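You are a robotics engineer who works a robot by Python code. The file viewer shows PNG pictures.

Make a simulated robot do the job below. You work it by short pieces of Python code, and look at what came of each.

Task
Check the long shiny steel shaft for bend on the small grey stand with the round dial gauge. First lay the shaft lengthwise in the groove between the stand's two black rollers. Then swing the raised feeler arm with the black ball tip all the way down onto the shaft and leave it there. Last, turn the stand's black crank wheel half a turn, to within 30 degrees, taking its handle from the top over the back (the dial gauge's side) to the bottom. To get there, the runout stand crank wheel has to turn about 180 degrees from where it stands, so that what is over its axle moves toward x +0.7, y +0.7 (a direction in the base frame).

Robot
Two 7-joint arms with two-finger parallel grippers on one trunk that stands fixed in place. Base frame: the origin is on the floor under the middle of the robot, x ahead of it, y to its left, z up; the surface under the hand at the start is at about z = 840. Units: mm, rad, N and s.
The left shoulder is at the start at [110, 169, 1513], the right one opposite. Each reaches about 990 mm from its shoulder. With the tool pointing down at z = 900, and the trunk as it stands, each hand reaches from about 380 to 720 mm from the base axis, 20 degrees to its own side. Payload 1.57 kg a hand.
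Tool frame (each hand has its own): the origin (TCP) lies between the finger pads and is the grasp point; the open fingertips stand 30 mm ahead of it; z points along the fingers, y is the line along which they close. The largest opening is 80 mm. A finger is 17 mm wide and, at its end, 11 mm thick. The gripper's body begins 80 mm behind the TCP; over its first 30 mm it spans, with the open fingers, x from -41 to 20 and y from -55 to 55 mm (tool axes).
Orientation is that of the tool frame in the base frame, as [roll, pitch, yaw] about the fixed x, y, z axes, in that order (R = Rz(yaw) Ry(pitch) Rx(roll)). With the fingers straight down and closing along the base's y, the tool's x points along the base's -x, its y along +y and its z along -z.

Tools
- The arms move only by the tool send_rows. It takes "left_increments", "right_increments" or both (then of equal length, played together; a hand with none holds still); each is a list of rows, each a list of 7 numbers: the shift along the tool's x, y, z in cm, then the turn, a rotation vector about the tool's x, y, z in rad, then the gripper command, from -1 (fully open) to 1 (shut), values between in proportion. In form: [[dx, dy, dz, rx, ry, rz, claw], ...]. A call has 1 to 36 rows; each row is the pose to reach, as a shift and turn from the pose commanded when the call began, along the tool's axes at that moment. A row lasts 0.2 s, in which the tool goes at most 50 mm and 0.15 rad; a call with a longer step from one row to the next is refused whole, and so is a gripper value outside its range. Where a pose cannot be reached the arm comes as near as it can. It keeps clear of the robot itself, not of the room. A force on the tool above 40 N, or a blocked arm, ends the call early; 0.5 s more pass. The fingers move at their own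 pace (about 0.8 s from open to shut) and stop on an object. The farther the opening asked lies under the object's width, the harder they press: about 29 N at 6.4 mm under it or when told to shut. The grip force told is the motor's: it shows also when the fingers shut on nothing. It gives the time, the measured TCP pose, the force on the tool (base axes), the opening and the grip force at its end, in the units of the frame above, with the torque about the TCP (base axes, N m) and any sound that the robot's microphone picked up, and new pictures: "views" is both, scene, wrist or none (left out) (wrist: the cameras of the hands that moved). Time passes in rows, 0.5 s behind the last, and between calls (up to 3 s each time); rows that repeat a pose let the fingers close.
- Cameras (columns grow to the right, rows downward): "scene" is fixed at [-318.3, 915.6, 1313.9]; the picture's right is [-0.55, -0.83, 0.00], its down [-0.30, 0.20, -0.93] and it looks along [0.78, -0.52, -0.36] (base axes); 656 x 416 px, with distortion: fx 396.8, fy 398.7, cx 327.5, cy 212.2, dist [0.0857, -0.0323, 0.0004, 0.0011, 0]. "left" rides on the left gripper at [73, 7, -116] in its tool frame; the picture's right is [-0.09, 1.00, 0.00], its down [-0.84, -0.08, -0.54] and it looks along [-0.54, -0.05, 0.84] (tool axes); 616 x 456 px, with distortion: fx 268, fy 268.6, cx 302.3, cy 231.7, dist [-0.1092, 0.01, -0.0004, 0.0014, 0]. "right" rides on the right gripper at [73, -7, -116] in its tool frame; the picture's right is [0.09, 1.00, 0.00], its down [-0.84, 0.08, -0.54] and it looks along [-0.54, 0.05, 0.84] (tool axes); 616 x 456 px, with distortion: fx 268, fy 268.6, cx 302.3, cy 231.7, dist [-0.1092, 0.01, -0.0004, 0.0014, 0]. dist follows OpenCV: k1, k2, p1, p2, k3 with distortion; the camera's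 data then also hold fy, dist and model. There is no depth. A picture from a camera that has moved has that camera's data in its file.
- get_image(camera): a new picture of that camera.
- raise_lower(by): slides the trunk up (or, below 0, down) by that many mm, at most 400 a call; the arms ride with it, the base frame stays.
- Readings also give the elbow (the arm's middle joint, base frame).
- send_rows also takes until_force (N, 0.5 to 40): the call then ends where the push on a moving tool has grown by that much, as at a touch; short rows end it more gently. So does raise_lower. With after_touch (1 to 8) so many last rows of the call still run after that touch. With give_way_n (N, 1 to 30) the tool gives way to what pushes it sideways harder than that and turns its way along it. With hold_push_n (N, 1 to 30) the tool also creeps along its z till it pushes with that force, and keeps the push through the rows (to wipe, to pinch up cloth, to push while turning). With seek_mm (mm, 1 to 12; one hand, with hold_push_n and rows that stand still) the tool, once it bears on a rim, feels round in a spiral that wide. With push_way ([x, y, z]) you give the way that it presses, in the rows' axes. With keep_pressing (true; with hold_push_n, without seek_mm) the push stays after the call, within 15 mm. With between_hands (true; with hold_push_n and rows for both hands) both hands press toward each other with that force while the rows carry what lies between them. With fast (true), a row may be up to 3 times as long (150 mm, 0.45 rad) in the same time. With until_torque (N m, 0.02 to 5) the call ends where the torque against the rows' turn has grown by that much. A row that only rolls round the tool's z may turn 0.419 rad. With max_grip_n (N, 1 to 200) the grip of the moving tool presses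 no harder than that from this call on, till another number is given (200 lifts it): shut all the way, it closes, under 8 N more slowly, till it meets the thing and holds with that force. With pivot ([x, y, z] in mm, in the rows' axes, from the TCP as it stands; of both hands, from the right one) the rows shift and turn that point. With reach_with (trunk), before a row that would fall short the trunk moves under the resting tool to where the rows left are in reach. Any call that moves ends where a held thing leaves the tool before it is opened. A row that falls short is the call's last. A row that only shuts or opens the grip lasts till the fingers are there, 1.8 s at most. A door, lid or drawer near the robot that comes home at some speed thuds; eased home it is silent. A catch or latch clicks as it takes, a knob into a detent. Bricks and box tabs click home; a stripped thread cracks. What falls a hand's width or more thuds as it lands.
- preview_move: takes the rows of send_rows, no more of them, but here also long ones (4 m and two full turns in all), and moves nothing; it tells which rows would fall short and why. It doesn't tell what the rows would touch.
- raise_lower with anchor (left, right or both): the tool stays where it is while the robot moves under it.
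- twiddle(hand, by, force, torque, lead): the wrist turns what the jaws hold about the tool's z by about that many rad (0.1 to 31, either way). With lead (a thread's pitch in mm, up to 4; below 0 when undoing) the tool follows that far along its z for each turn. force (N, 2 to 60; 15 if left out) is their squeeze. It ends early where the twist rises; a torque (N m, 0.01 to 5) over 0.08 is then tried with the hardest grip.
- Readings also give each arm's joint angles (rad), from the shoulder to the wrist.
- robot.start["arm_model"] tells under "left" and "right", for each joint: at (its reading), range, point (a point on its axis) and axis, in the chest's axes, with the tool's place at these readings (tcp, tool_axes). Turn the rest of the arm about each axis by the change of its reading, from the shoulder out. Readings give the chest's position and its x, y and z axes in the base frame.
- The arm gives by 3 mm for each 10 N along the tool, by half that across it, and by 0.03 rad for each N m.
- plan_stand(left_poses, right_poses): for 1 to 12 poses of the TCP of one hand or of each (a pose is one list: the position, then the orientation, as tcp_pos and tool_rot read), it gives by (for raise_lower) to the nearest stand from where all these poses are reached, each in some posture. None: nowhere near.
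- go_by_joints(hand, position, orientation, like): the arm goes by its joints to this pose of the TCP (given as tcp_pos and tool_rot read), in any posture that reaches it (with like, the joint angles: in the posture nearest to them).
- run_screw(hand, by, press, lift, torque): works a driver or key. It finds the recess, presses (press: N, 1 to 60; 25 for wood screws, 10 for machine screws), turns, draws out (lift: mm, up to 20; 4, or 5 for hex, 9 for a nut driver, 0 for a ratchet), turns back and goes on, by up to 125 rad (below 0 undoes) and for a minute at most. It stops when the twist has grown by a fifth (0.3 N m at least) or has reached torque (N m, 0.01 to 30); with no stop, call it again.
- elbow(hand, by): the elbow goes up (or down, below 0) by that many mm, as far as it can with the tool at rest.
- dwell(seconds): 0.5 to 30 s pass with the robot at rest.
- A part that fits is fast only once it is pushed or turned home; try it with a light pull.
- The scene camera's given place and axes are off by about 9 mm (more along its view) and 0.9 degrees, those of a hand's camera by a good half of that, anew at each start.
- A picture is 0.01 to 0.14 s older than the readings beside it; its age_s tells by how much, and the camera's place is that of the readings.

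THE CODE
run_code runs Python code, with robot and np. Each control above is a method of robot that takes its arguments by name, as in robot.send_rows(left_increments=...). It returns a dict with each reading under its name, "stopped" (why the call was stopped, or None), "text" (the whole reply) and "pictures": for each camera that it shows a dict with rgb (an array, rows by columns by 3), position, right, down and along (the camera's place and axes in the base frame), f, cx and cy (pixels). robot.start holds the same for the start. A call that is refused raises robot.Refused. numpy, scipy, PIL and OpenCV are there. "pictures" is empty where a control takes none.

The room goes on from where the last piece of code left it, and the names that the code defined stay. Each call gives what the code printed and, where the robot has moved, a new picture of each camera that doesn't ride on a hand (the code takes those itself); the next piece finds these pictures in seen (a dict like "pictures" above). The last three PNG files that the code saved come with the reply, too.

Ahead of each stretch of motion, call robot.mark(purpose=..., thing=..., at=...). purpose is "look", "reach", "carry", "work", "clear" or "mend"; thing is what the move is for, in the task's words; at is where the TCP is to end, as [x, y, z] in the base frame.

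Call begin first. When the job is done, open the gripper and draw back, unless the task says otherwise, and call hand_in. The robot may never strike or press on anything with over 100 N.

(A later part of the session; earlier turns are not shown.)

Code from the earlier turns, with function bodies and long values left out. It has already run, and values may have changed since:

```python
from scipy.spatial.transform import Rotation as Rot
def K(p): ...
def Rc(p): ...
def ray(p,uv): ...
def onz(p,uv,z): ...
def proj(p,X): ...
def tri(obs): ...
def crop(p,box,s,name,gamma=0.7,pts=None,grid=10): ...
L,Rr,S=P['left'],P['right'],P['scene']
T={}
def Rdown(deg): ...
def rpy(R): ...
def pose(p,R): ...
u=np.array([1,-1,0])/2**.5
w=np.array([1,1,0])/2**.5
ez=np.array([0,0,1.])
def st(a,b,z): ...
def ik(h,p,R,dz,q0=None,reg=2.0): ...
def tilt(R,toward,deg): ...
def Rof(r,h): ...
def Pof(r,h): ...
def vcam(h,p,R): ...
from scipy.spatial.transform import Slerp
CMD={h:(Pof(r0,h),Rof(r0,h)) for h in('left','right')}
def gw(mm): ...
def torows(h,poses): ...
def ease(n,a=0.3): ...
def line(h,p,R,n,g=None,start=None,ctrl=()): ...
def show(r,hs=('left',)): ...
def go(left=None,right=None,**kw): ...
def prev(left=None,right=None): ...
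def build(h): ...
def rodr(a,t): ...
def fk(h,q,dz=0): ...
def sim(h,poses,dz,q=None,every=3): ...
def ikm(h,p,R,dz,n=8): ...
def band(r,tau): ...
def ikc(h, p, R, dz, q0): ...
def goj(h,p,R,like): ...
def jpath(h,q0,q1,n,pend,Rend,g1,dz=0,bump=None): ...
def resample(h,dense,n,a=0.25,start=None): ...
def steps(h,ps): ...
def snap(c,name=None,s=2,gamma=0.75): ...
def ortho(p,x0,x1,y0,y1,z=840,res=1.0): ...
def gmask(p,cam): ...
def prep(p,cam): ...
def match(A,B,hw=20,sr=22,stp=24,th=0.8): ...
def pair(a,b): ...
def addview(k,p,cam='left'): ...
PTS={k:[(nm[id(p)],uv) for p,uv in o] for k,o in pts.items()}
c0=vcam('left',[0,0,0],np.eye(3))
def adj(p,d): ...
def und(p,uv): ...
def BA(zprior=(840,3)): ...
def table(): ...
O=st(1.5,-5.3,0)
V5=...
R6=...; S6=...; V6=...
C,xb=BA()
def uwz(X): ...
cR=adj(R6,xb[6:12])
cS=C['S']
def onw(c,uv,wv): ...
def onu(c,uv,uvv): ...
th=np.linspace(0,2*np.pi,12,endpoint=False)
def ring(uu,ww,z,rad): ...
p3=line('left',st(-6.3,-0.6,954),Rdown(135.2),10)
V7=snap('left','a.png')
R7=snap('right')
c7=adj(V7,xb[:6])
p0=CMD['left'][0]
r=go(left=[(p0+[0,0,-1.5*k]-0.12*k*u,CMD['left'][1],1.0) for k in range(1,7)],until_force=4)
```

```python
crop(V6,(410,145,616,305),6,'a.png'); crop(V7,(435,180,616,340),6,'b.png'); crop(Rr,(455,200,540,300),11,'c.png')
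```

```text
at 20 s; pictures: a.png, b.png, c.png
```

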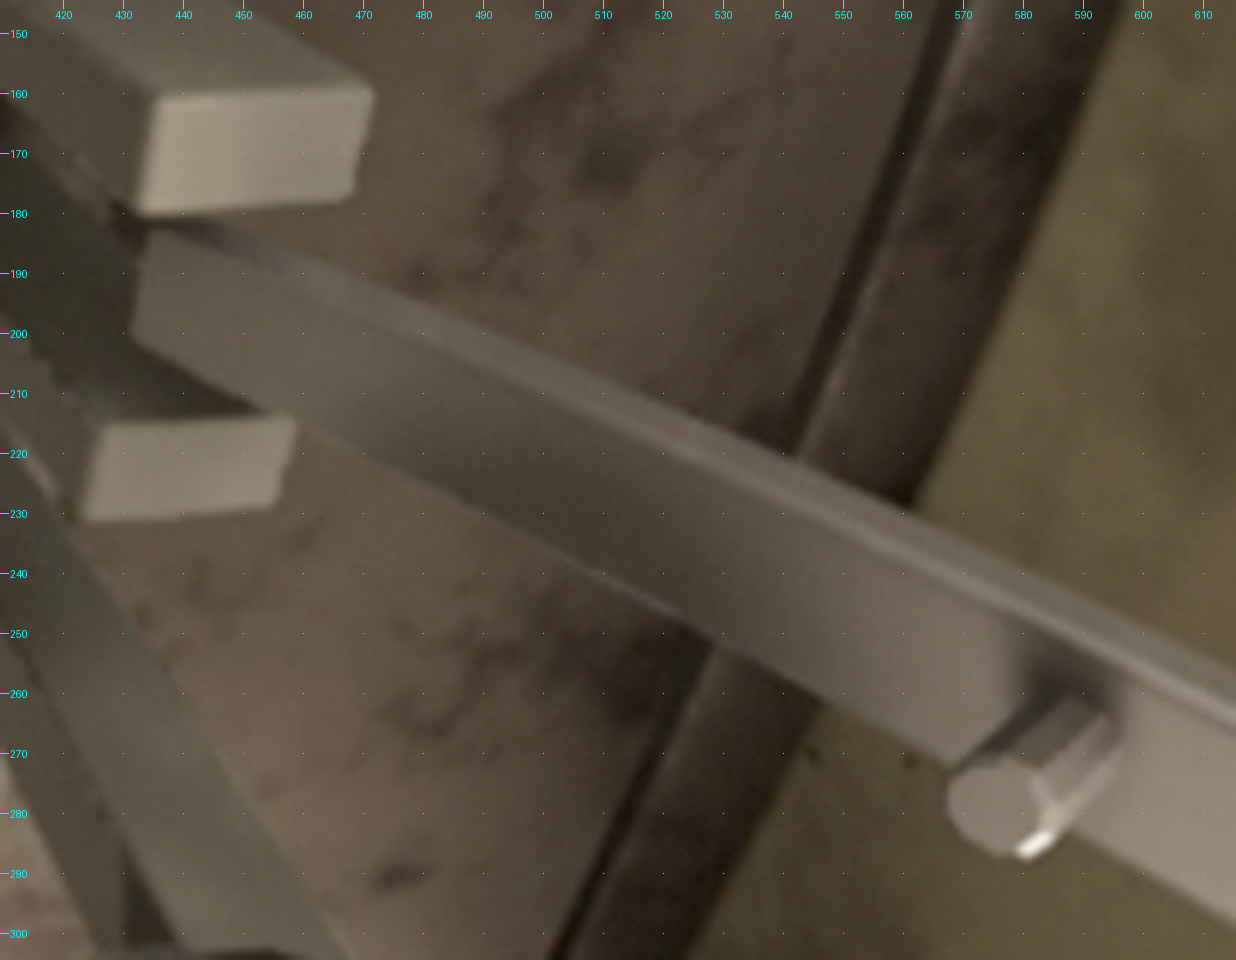

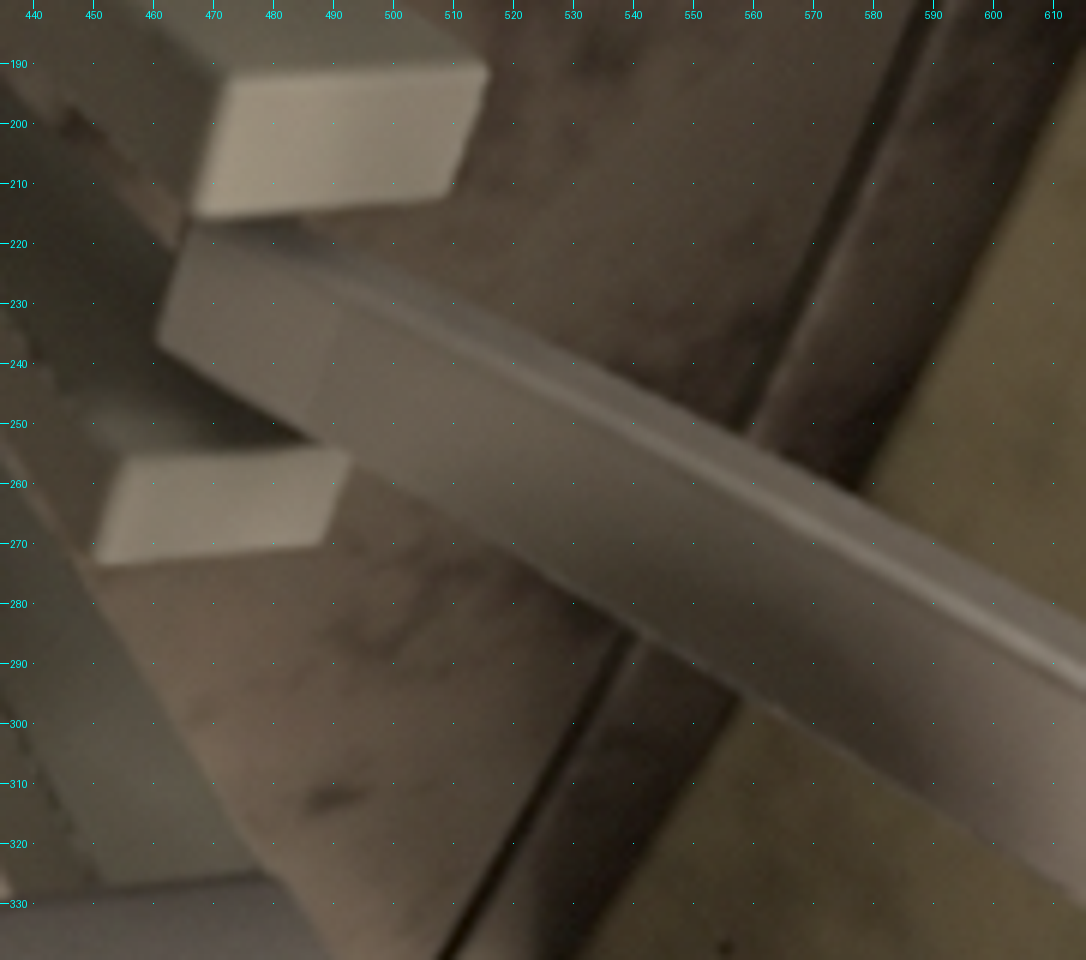

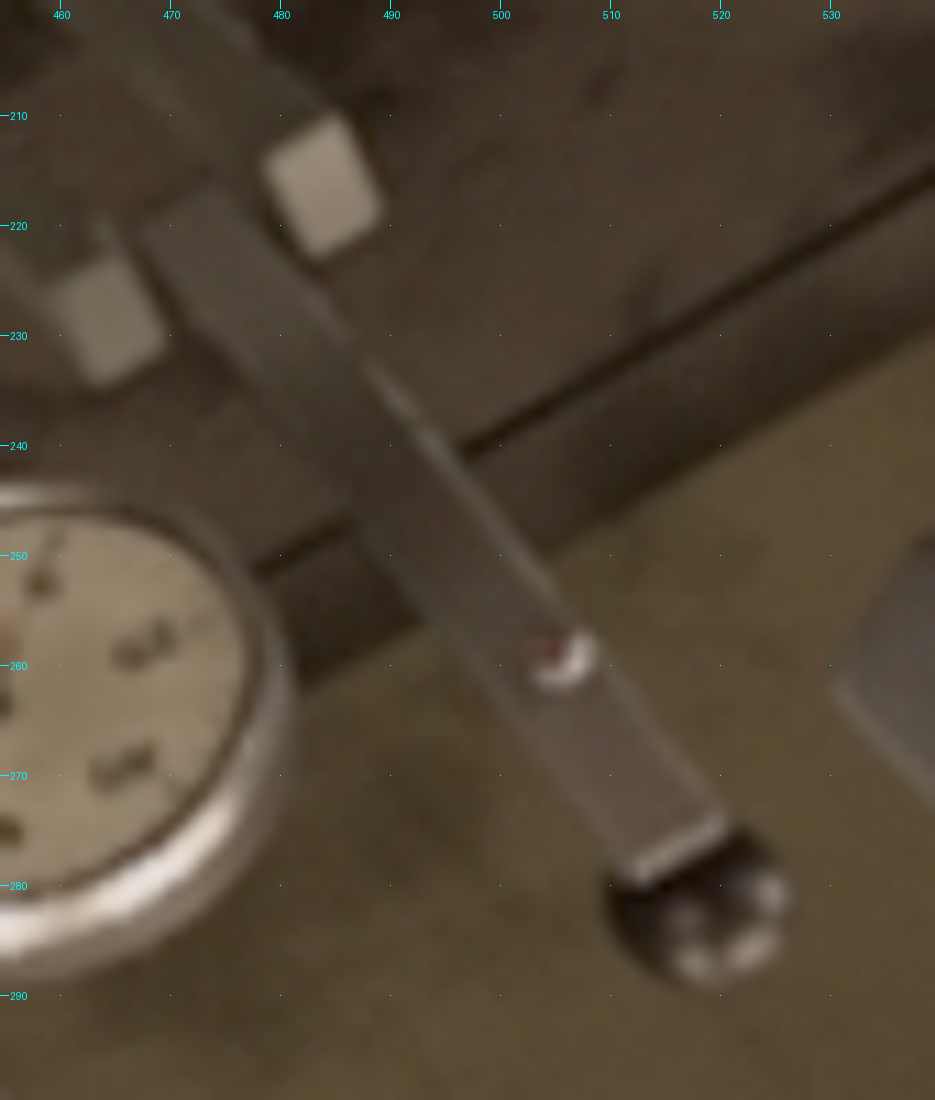

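```python
def tr(o): X,e=tri(o); return uwz(X),e
print('foot+',tr([(C['V6'],(431,201)),(c7,(460,237)),(C['R'],(466.5,220.5)),(C['L'],(344.5,190))]))
print('stud',tr([(C['V6'],(575.5,278.5)),(C['R'],(505,258.7)),(C['L'],(374.5,228))]))
print('armtop',tr([(C['R'],(516,276)),(C['L'],(389,245)),(C['S'],(257.3,150.5))]))
print('armtop+',tr([(C['R'],(511.5,279)),(C['L'],(385,248))]))
print('ball',uwz(onu(C['R'],(518,281.6),0)),uwz(onu(C['R'],(518,281.6),1)),'dia',np.linalg.norm(onz(C['R'],(510.5,286),1065)-onz(C['R'],(525,277.5),1065)))
for uv in [(431,201),(520,246),(615,298)]: print(uwz(onu(C['V6'],uv,8)))
for uv in [(460,237),(540,285),(615,331)]: print(uwz(onu(c7,uv,8)))
print(uwz(onu(C['S'],(251.8,149.3),0)))
crop(S,(238,135,280,195),16,'a.png',pts=proj(C['S'],ring(0,149,1064,11)))
crop(L,(365,220,415,270),16,'b.png',pts=proj(C['L'],[st(11*np.cos(t),149+11*np.sin(t)*.76,1064+11*np.sin(t)*.65) for t in th]))
```

```text
foot+ (array([  8.24,  84.44, 950.03]), [1.0, 0.5, 0.5, 1.5])
stud (array([   0.15,  112.52, 1041.47]), [1.1, 1.4, 1.9])
armtop (array([   0.01,  132.37, 1063.56]), [0.2, 0.7, 0.8])
armtop+ (array([   7.21,  134.55, 1062.36]), [0.8, 0.8])
ball [   0.    150.17 1062.39] [   1.    144.88 1065.84] dia 25.074047360464018
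[  8.    83.9  949.13]
[   8.    110.79 1006.56]
[   8.    131.28 1049.17]
[  8.    83.56 950.55]
[  8.   102.21 992.28]
[   8.    116.62 1021.49]
[   0.    148.26 1065.72]
at 20 s; pictures: a.png, b.png
```

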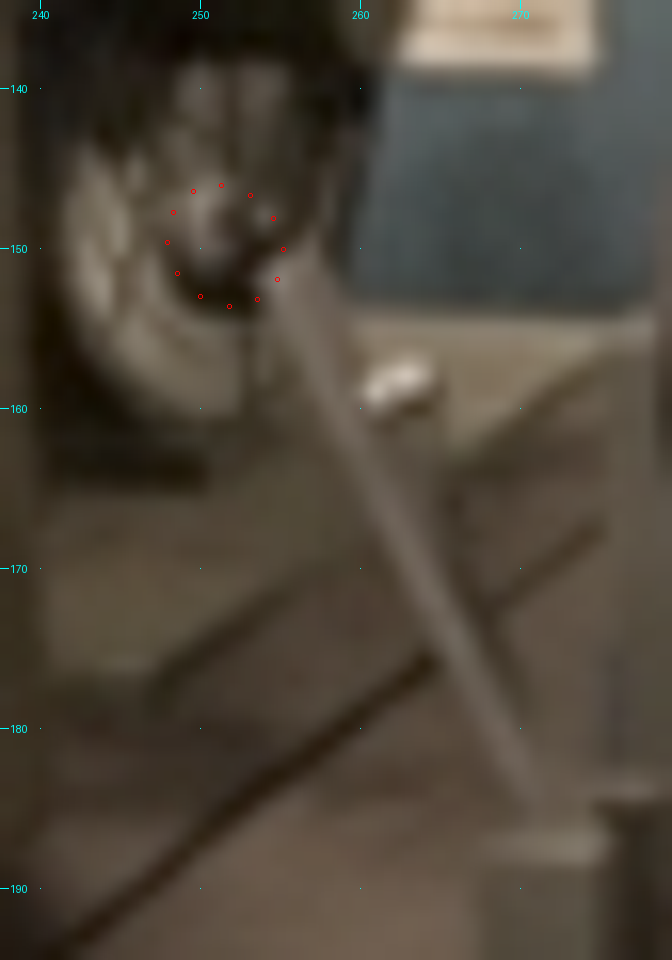

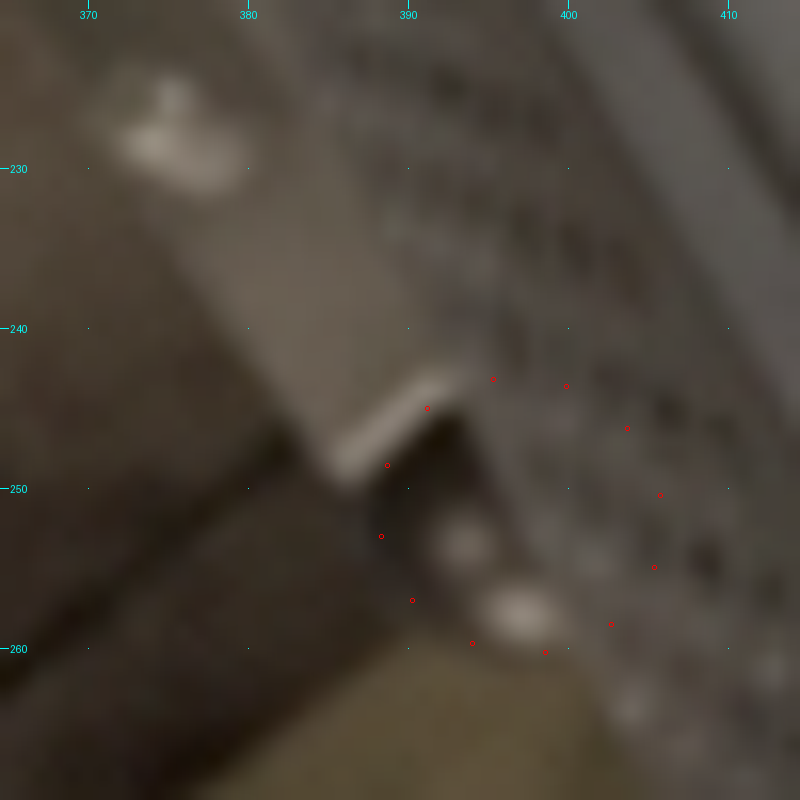

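```python
PIV=st(0,87.5,949); BL=130.0; A0=27.7; DEP=17
def ballpos(a): return PIV+BL*(np.sin(np.radians(a))*w+np.cos(np.radians(a))*ez)
def fpose(a,g,back=0):
    tl=np.interp(a,[-90,-60,-30,0,A0],[0,4,13,25,35]); R=tilt(Rdown(225.2),w,tl)
    return (ballpos(a)-(DEP+back)*R[:,2],R,g)
p0,R0=CMD['left']
rel=[(p0+[0,0,-1],R0,gw(44))]
ph,Rh,_=fpose(A0,0,38)
up=resample('left',line('left',ph,Rh,40,start=rel[-1],ctrl=[p0+[0,0,90],p0+[0,0,150]+30*w]),16,start=rel[-1])
ap=line('left',*fpose(A0,0)[:2],3,start=up[-1]); arc=[fpose(a,1) for a in np.linspace(A0,-88,14)]
print(steps('left',rel+up)); prev(rel+up+ap+arc)
for p,R,g in up[::2]: print(uwz(p),np.degrees(np.arctan2(R[1,0],R[0,0])).round(0))
sim('left',rel+up+ap+arc,0,every=4)
AX=st(243,-19,910); CR=39
def hpos(a): return AX+CR*(np.sin(np.radians(a))*w+np.cos(np.radians(a))*ez)
def Rcr(tw,tu,hd=135.2):
    R=tilt(Rdown(hd),u,tu); return Rot.from_rotvec(u*np.radians(tw)).as_matrix()@R
for h,opts in [('left',[(45,0),(45,10),(55,0),(55,10),(35,10),(35,15)]),('right',[(65,0),(75,0),(65,10),(75,10)])]:
    for tw,tu in opts:
        R=Rcr(tw,tu)
        print(h,tw,tu,[(dz,[round(ik(h,hpos(a)-17*R[:,2],R,dz,[0.1,0.45,-0.2,0.05,0,-0.4,0])[1]) for a in (0,90,135,180)]) for dz in (-150,-250,-350)])
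```

```text
(np.float64(19.447557426804792), 0.14129064917112594)
every row is in reach
[ -6.38   0.71 953.72] 136.0
[ -6.37   1.47 974.96] 143.0
[  -6.29    6.48 1011.84] 156.0
[  -5.93   17.8  1046.09] 170.0
[  -5.12   36.2  1073.96] -175.0
[  -3.68   62.36 1094.32] -160.0
[  -1.6    94.12 1105.84] -144.0
[  -0.19  113.8  1108.92] -136.0
0 [648. 359. 951.] 0.0 [ 0.78  0.4  -0.3   0.06 -0.2  -0.51 -0.99] [[242.0, 279.0, 1298.0], [464.0, 320.0, 1252.0], [573.0, 343.0, 1247.0]]
4 [650. 361. 993.] 0.0 [ 1.1   0.37 -0.51  0.1  -0.38 -0.53 -0.73] [[206.0, 298.0, 1286.0], [432.0, 321.0, 1262.0], [541.0, 342.0, 1276.0]]
8 [ 667.  377. 1061.] 0.0 [ 1.15  0.27 -0.63  0.22 -0.79 -0.56 -0.42] [[191.0, 268.0, 1254.0], [415.0, 273.0, 1261.0], [509.0, 312.0, 1308.0]]
12 [ 706.  412. 1101.] 0.0 [ 1.    0.3  -0.56  0.23 -0.83 -0.52  0.13] [[208.0, 267.0, 1262.0], [431.0, 266.0, 1265.0], [524.0, 299.0, 1318.0]]
16 [ 735.  436. 1109.] 0.0 [ 0.87  0.35 -0.44  0.2  -0.74 -0.49  0.5 ] [[227.0, 271.0, 1277.0], [452.0, 278.0, 1269.0], [550.0, 302.0, 1316.0]]
20 [ 750.  452. 1078.] 0.0 [ 0.79  0.38 -0.35  0.16 -0.61 -0.44  0.56] [[238.0, 272.0, 1286.0], [462.0, 297.0, 1262.0], [567.0, 321.0, 1293.0]]
24 [ 697.  399. 1094.] 0.0 [ 0.93  0.36 -0.49  0.2  -0.66 -0.57  0.5 ] [[223.0, 278.0, 1281.0], [448.0, 280.0, 1283.0], [545.0, 303.0, 1333.0]]
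28 [ 649.  351. 1060.] 0.0 [ 0.99  0.33 -0.55  0.21 -0.67 -0.63  0.5 ] [[213.0, 274.0, 1270.0], [437.0, 269.0, 1273.0], [534.0, 295.0, 1323.0]]
32 [624. 325. 991.] 0.0 [ 0.97  0.29 -0.51  0.19 -0.62 -0.62  0.51] [[208.0, 264.0, 1258.0], [431.0, 267.0, 1236.0], [534.0, 296.0, 1269.0]]
33 [622. 324. 971.] 0.0 [ 0.94  0.3  -0.47  0.18 -0.56 -0.6   0.52] [[210.0, 264.0, 1259.0], [433.0, 271.0, 1226.0], [538.0, 300.0, 1253.0]]
left 45 0 [(-150, [0, 1, 1, 0]), (-250, [0, 0, 0, 0]), (-350, [0, 0, 0, 0])]
left 45 10 [(-150, [0, 0, 0, 0]), (-250, [0, 0, 0, 0]), (-350, [0, 0, 0, 0])]
left 55 0 [(-150, [0, 0, 0, 0]), (-250, [0, 0, 0, 0]), (-350, [0, 0, 0, 0])]
left 55 10 [(-150, [0, 0, 0, 0]), (-250, [0, 0, 0, 0]), (-350, [0, 0, 0, 0])]
left 35 10 [(-150, [0, 0, 0, 0]), (-250, [0, 0, 0, 0]), (-350, [0, 0, 0, 0])]
left 35 15 [(-150, [0, 0, 0, 0]), (-250, [0, 0, 0, 0]), (-350, [0, 0, 0, 0])]
right 65 0 [(-150, [0, 9, 10, 0]), (-250, [0, 0, 0, 0]), (-350, [0, 0, 0, 0])]
right 75 0 [(-150, [0, 12, 15, 1]), (-250, [0, 0, 0, 0]), (-350, [0, 0, 0, 0])]
right 65 10 [(-150, [0, 0, 0, 0]), (-250, [0, 0, 0, 0]), (-350, [0, 0, 0, 0])]
right 75 10 [(-150, [0, 1, 3, 0]), (-250, [0, 0, 0, 0]), (-350, [0, 0, 0, 0])]
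at 20 s; pictures: scene
```

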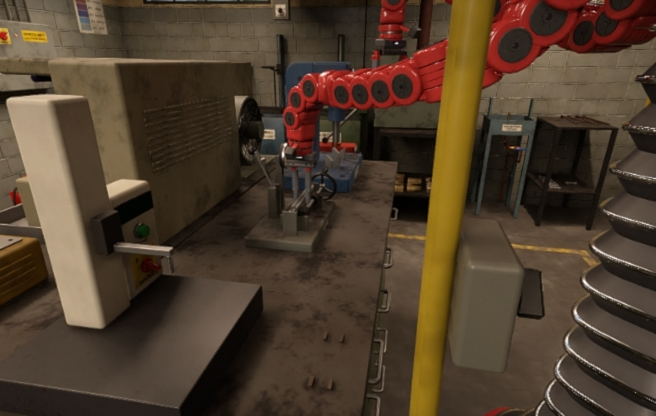

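```python
def bez(start,p,R,g,ctrl,rot=(0,1),n=60,gr=(0,1)):
    p0,R0,g0=start; sl=Slerp([0,1],Rot.from_matrix([R0,R])); Cc=[np.array(p0,float)]+[np.array(c,float) for c in ctrl]+[np.array(p,float)]; out=[]
    for s in np.arange(1,n+1)/n:
        Q=Cc
        while len(Q)>1: Q=[a+(b-a)*s for a,b in zip(Q[:-1],Q[1:])]
        t=np.clip((s-rot[0])/(rot[1]-rot[0]),0,1); t=0.5*t+0.5*t*t*(3-2*t)
        out.append((Q[0],sl(t).as_matrix(),g0+(g-g0)*float(np.clip((s-gr[0])/(gr[1]-gr[0]),0,1))))
    return out
up=resample('left',bez(rel[-1],ph,Rh,gw(44),[p0+[0,0,90],p0+[0,0,155]+30*w],rot=(0.1,1)),17,a=0.2,start=rel[-1])
print(steps('left',rel+up))
t=robot.preview_move(left_increments=torows('left',rel+up+ap+arc))['text']; print(t)
if t.startswith('every') and steps('left',rel+up)[1]<0.15:
    robot.mark(purpose='clear',thing='long shiny steel shaft',at=p0.round(0).tolist())
    r=go(left=rel+rel)
    if r['left_width']>36:
        robot.mark(purpose='reach',thing='feeler arm with the black ball tip',at=fpose(A0,0)[0].round(0).tolist())
        r=go(left=up); V8=snap('left','a.png'); R8=snap('right'); crop(R8,(310,70,616,330),4,'b.png',grid=20)
```

```text
(np.float64(19.08782346127008), 0.13343961129149995)
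every row is in reach
t 21.0 stopped None
left pos [648.3 358.  949.8] err [ 0.  -1.2 -1.2] roterr [0. 0. 0.] F [1.2, 1.2, -0.4] T [-0.02, -0.02, 0.0] w 43.4 0.1 
  q [0.836, 0.405, -0.33, 0.063, -0.215, -0.51, -0.983] elbow [459.3, 319.2, 1248.9] chest [5.2, 0.5, 1427.4]
  | left joints allow a turn about the tool's z of: [1.92, -4.014]
t 25.6 stopped None
left pos [ 735.3  433.2 1107.8] err [ 0.69 -3.29 -1.35] roterr [ 0.25  0.08 -0.18] F [-0.1, 0.0, 0.4] T [0.01, 0.06, 0.03] w 43.4 0.1 
  q [0.738, 0.333, -0.375, 0.25, -0.71, -0.511, 0.415] elbow [452.8, 262.0, 1259.2] chest [5.3, 0.4, 1427.3]
  | left joints allow a turn about the tool's z of: [4.014, -2.618]
at 26 s; pictures: scene, a.png, b.png
```

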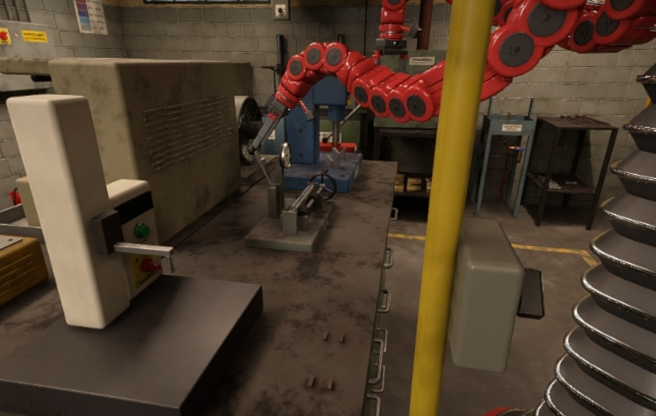

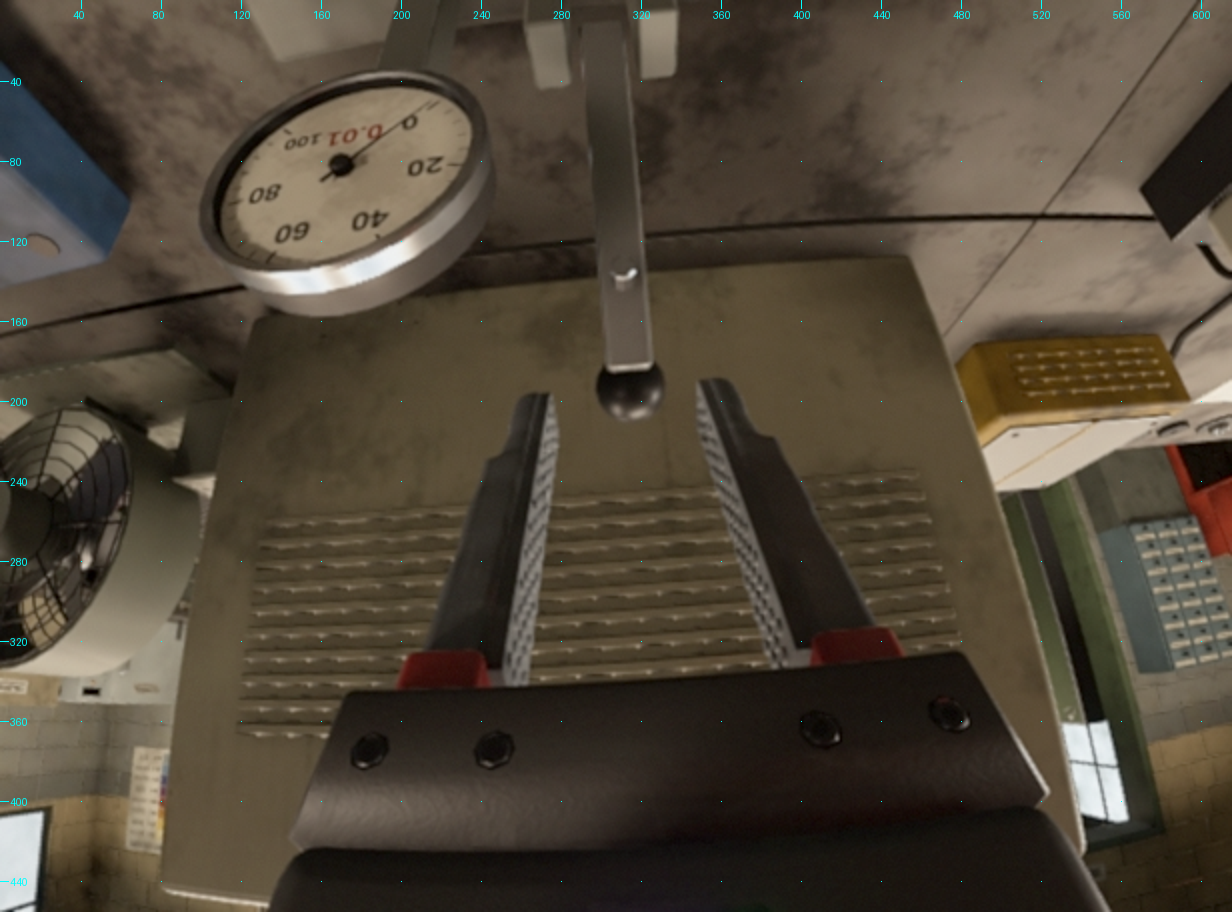

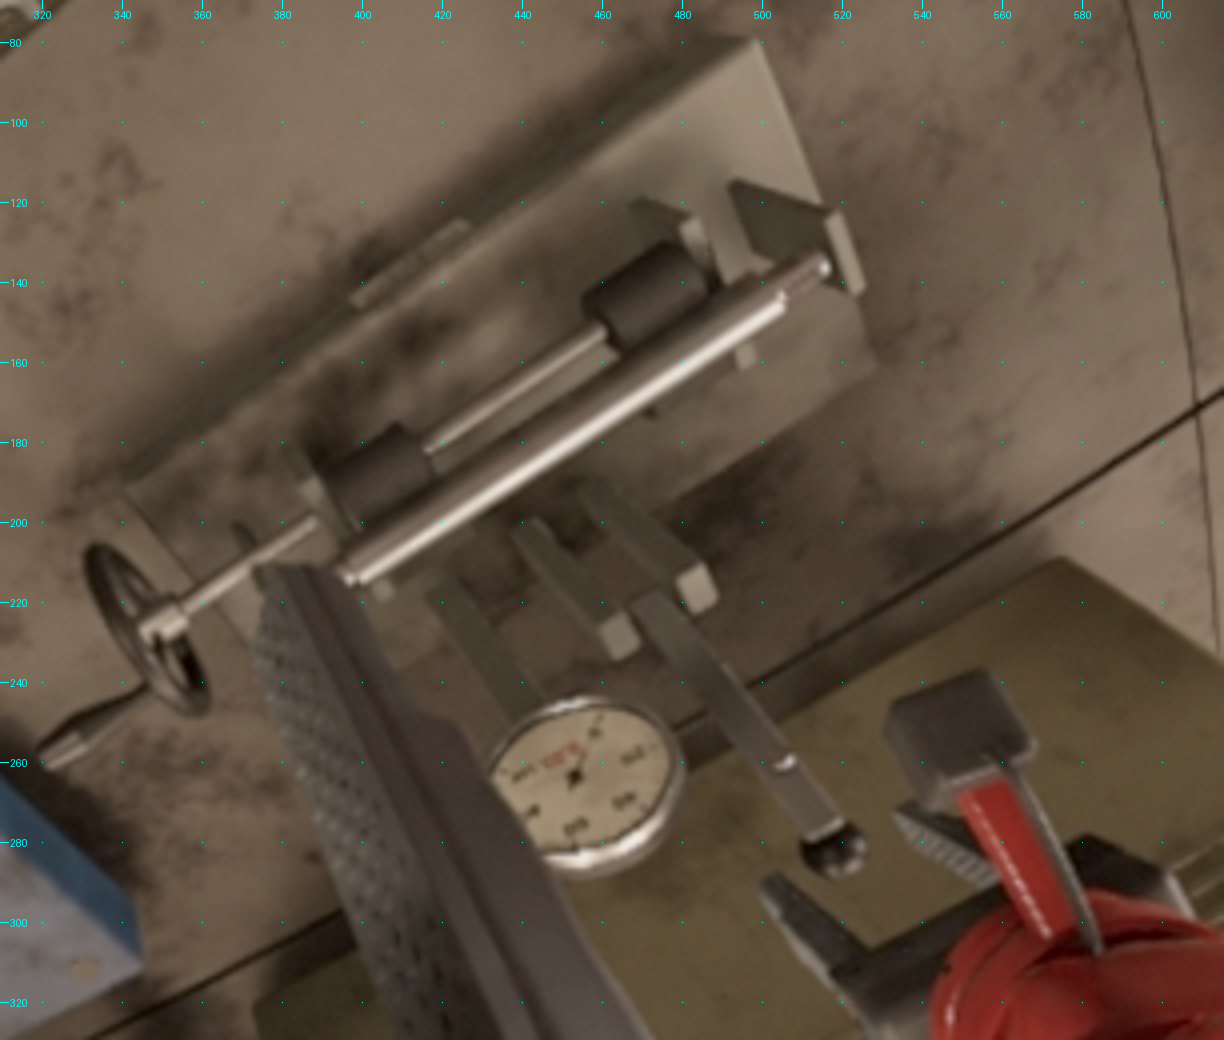

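```python
c8=adj(V8,xb[:6])
print('ball',tr([(c8,(314.5,193)),(C['S'],(251.5,150))]),tr([(c8,(314.5,193)),(C['S'],(251.5,150)),(C['R'],(518,281.6))]))
print('stud',tr([(c8,(311.3,135.5)),(C['V6'],(575.5,278.5)),(C['S'],(263.5,158.3))]))
print('armtop',tr([(c8,(314.5,183)),(C['S'],(257.3,150.5)),(C['L'],(389,245))]))
print('dial',proj(c8,T['dial']),'posts',proj(c8,[T['post1'],T['post2']]))
X,_=tri([(c8,(314.5,193)),(C['S'],(251.5,150))]); print('dia',34/268*((X-c8['position'])@c8['along']))
print(V8['R'].T@(V8['position']-V8['tcp']))
S8=snap('scene'); crop(S8,(238,105,310,195),11,'a.png',pts=proj(C['S'],[V8['tcp']+V8['R']@[a,b,30] for a in(-8.5,8.5) for b in (-22,22)]+[X]))
```

```text
ball (array([  -0.5 ,  149.42, 1064.25]), [0.6, 0.6]) (array([  -0.14,  149.38, 1063.83]), [1.0, 0.2, 0.9])
stud (array([  -0.1 ,  113.79, 1041.77]), [2.3, 2.2, 0.5])
armtop (array([  -0.65,  132.36, 1064.98]), [2.1, 2.0, 0.3])
dial [[166.27  75.75]] posts [[327.71  16.2 ]
 [272.2   21.77]]
dia 24.046637908286026
[  73.28    7.99 -116.08]
at 26 s; pictures: a.png
```

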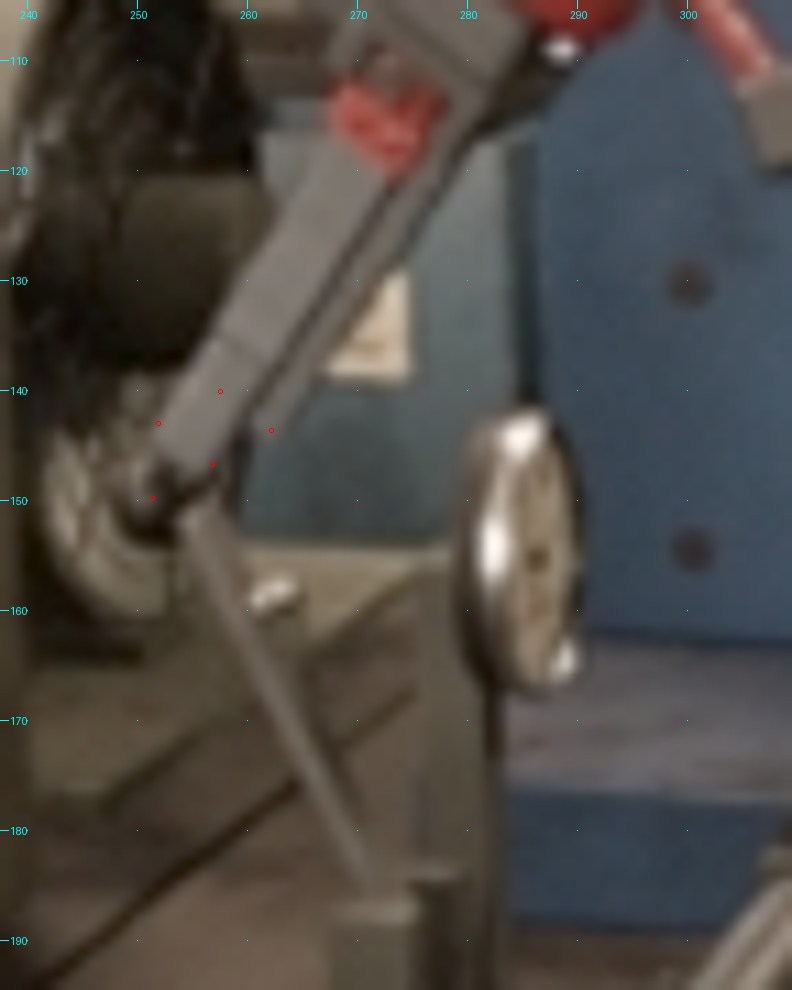

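```python
CMD['left']=(CMD['left'][0]+[0.5,-2.3,-1.3],CMD['left'][1])
A0=np.degrees(np.arctan2(149.2-87.5,1064-949)); BL=np.hypot(149.2-87.5,1064-949); print(A0,BL)
pb_,Rb_,_=fpose(A0,0)
r=go(left=line('left',pb_,Rb_,4))
V9=snap('left'); c9=adj(V9,xb[:6]); print('expected ball px',proj(c9,V9['tcp']+DEP*V9['R'][:,2]))
crop(V9,(230,150,400,300),6,'a.png',pts=proj(adj(c0,xb[:6]),[[0,0,DEP]]))
```

```text
28.214525222056885 130.50628337363685
t 26.7 stopped None
left pos [ 750.8  453.1 1079.5] err [-0.12  0.3   1.57] roterr [ 0.07 -0.02  0.02] F [0.5, 0.8, 0.2] T [-0.02, 0.0, -0.02] w 43.4 0.0 
  q [0.752, 0.365, -0.328, 0.185, -0.602, -0.456, 0.515] elbow [461.4, 290.6, 1257.4] chest [5.4, 0.6, 1427.3]
  | left joints allow a turn about the tool's z of: [4.014, -2.443]
expected ball px [[312.97 213.8 ]]
at 27 s; pictures: scene, a.png
```

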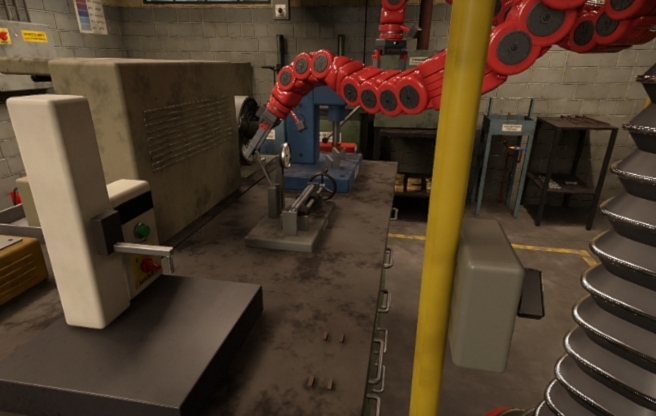

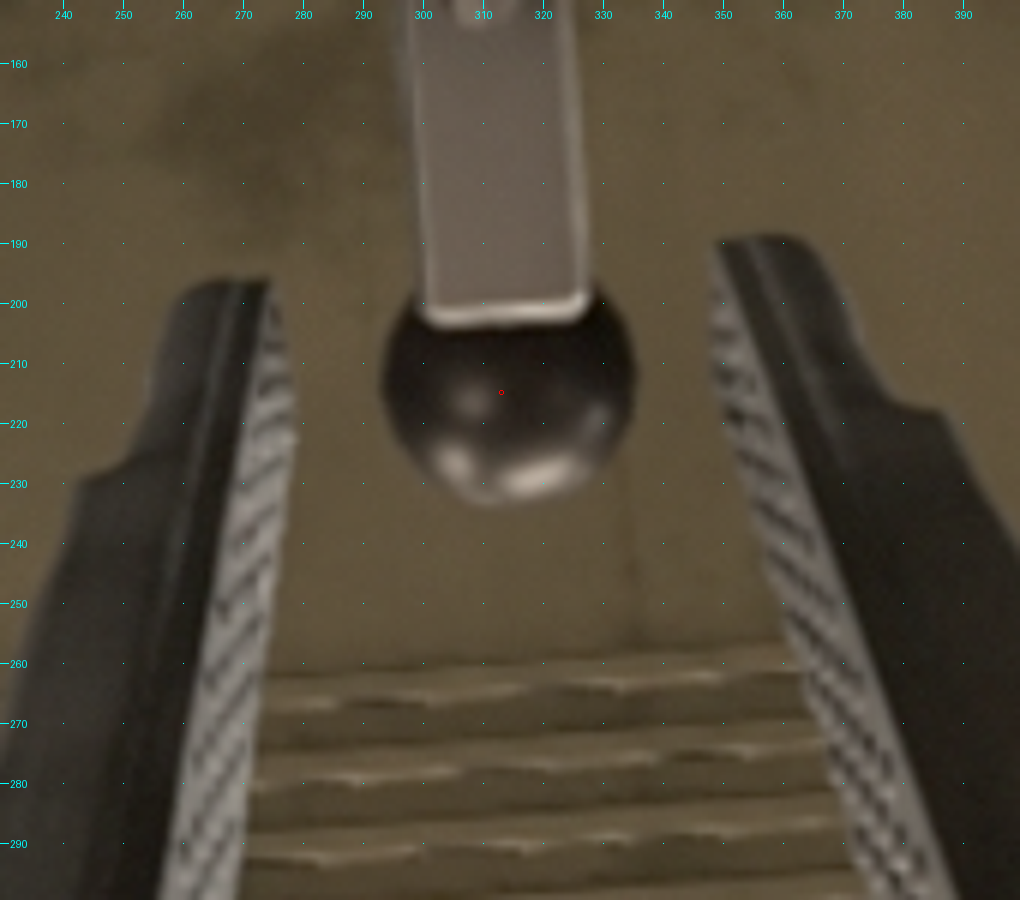

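```python
r=go(left=[(pb_,Rb_,1.0)],max_grip_n=12)
if 19<r['left_width']<26:
    robot.mark(purpose='work',thing='feeler arm with the black ball tip',at=fpose(-84,1)[0].round(0).tolist())
    r=go(left=[fpose(A0+(-35-A0)*s,1.0) for s in ease(13,0.25)])
    V10=snap('left','b.png'); crop(V10,(230,150,400,300),6,'a.png',pts=[(314.3,212.3)])
    print('F uwz',np.array(r['left_wrist_force'])@np.array([u,w,ez]).T)
```

```text
t 28.3 stopped None
left pos [ 750.   454.  1078.2] err [-0.92  1.2   0.27] roterr [-0.02 -0.12  0.1 ] F [-0.7, 0.9, -0.1] T [0.02, -0.01, 0.01] w 25.3 10.8 
  q [0.75, 0.363, -0.328, 0.187, -0.602, -0.457, 0.513] elbow [459.7, 290.7, 1254.3] chest [5.3, 0.7, 1427.3]
  | left joints allow a turn about the tool's z of: [4.014, -2.443]
t 31.4 stopped None
left pos [ 659.8  361.8 1072.5] err [ 0.94  1.06 -0.06] roterr [0.18 0.08 0.07] F [-0.9, 0.7, 0.2] T [0.08, 0.07, -0.01] w 25.3 11.6 
  q [0.883, 0.323, -0.497, 0.25, -0.691, -0.646, 0.424] elbow [443.3, 257.8, 1270.0] chest [4.6, 2.3, 1428.9]
  | left joints allow a turn about the tool's z of: [3.665, -2.618]
F uwz [-1.13 -0.14  0.2 ]
at 31 s; pictures: scene, b.png, a.png
```

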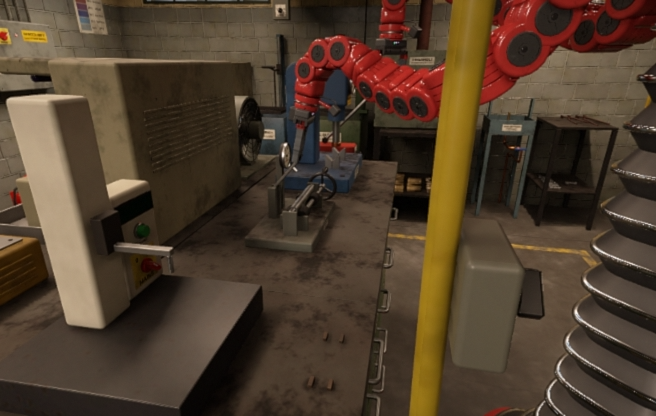

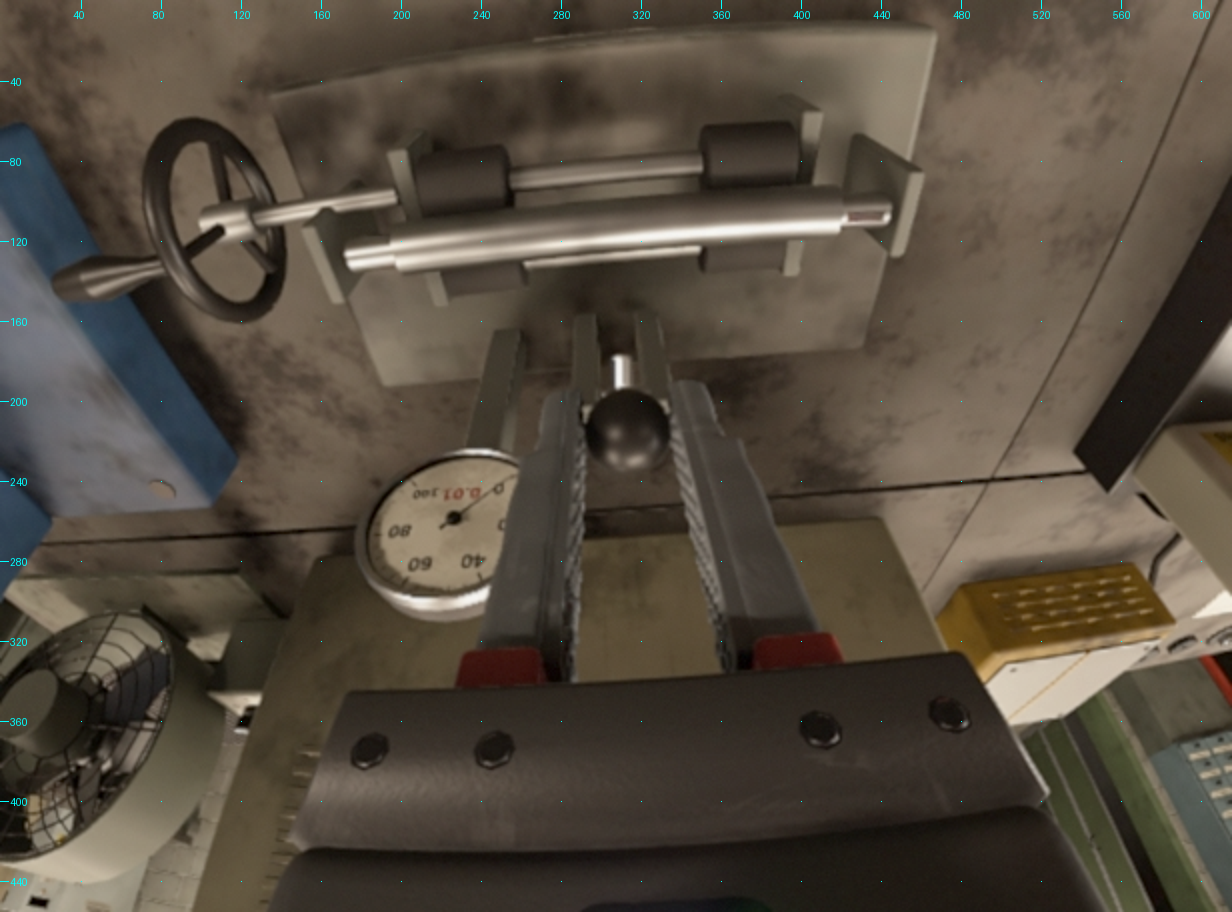

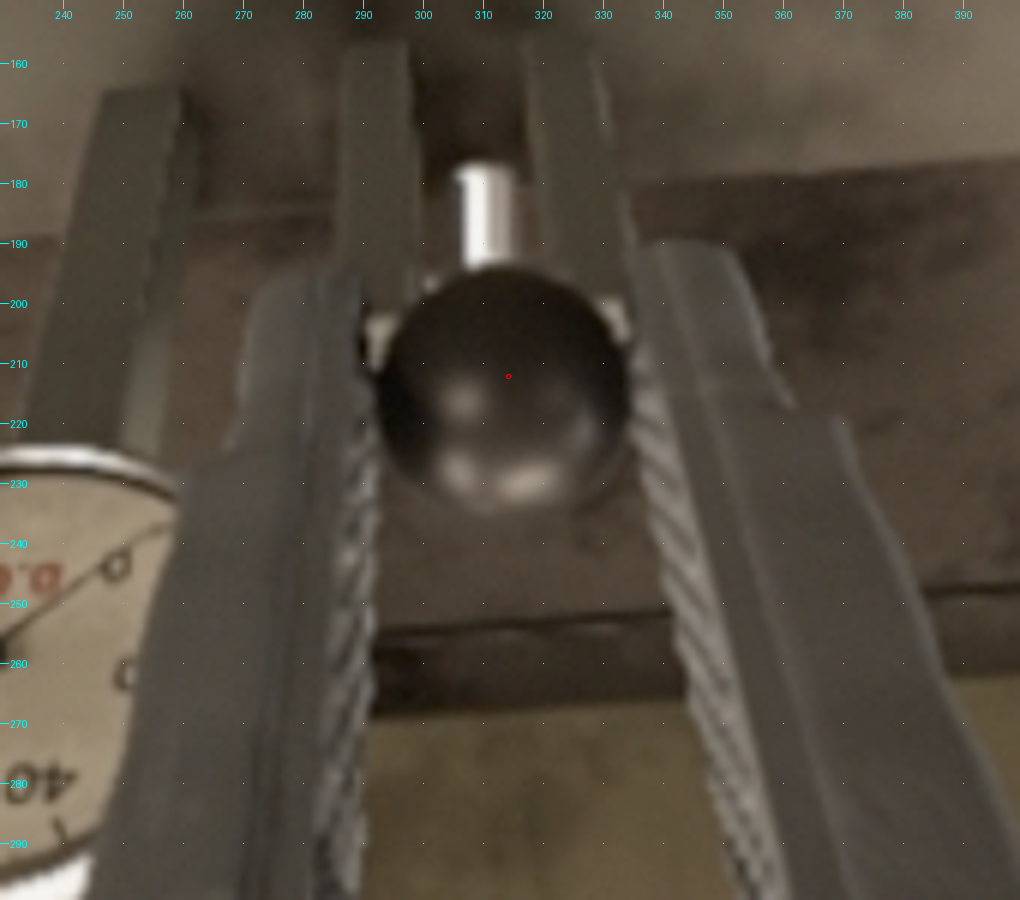

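```python
a1=[fpose(-35+(-72+35)*s,1.0) for s in ease(8,0.25)]; a2=[fpose(a,1.0) for a in np.linspace(-73.5,-94.5,15)]
t=robot.preview_move(left_increments=torows('left',a1+a2))['text']; print(t)
def fang(r): b=Pof(r,'left')+DEP*Rof(r,'left')[:,2]-PIV; return np.degrees(np.arctan2(b@w,b[2])),np.hypot(b@w,b[2])
if t.startswith('every'):
    r=go(left=a1); print(fang(r))
    if not r['stopped'] and np.linalg.norm(r['left_wrist_force'])<10:
        r=go(left=a2,until_force=5); print(fang(r))
    V11=snap('left','a.png'); S11=snap('scene'); crop(S11,(255,150,345,250),10,'b.png'); R11=snap('right'); crop(R11,(380,100,540,290),6,'c.png',grid=20)
```

```text
every row is in reach
t 33.3 stopped None
left pos [ 628.5  331.3 1005.2] err [ 2.58  3.51 -1.11] roterr [ 0.35 -0.39  0.1 ] F [4.5, 3.5, -2.0] T [0.03, -0.08, 0.0] w 25.3 11.3 
  q [0.984, 0.288, -0.536, 0.211, -0.684, -0.632, 0.473] elbow [429.1, 261.4, 1239.4] chest [6.6, 2.2, 1427.1]
  | left joints allow a turn about the tool's z of: [3.665, -2.443]
(np.float64(-71.85170242015532), np.float64(125.9227371950938))
t 35.4 stopped stopped in row 8 (left hand): the force on the tool changed by as much as was asked; the commanded pose now lies on the row's line, as far along as the tool got
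left pos [625.4 328.3 986.9] err [0. 0. 0.] roterr [0. 0. 0.] F [1.9, 3.5, -1.2] T [0.01, -0.07, -0.05] w 25.3 11.0 
  q [0.972, 0.286, -0.513, 0.202, -0.644, -0.621, 0.489] elbow [430.3, 261.8, 1231.9] chest [5.3, 2.7, 1427.6]
  | left joints allow a turn about the tool's z of: [3.665, -2.443]
  | stopped in row 8 (left hand): the force on the tool changed by as much as was asked; the commanded pose now lies on the row's line, as far along as the tool got
(np.float64(-80.45571146063503), np.float64(126.09117409828649))
at 35 s; pictures: scene, a.png, b.png, c.png
```

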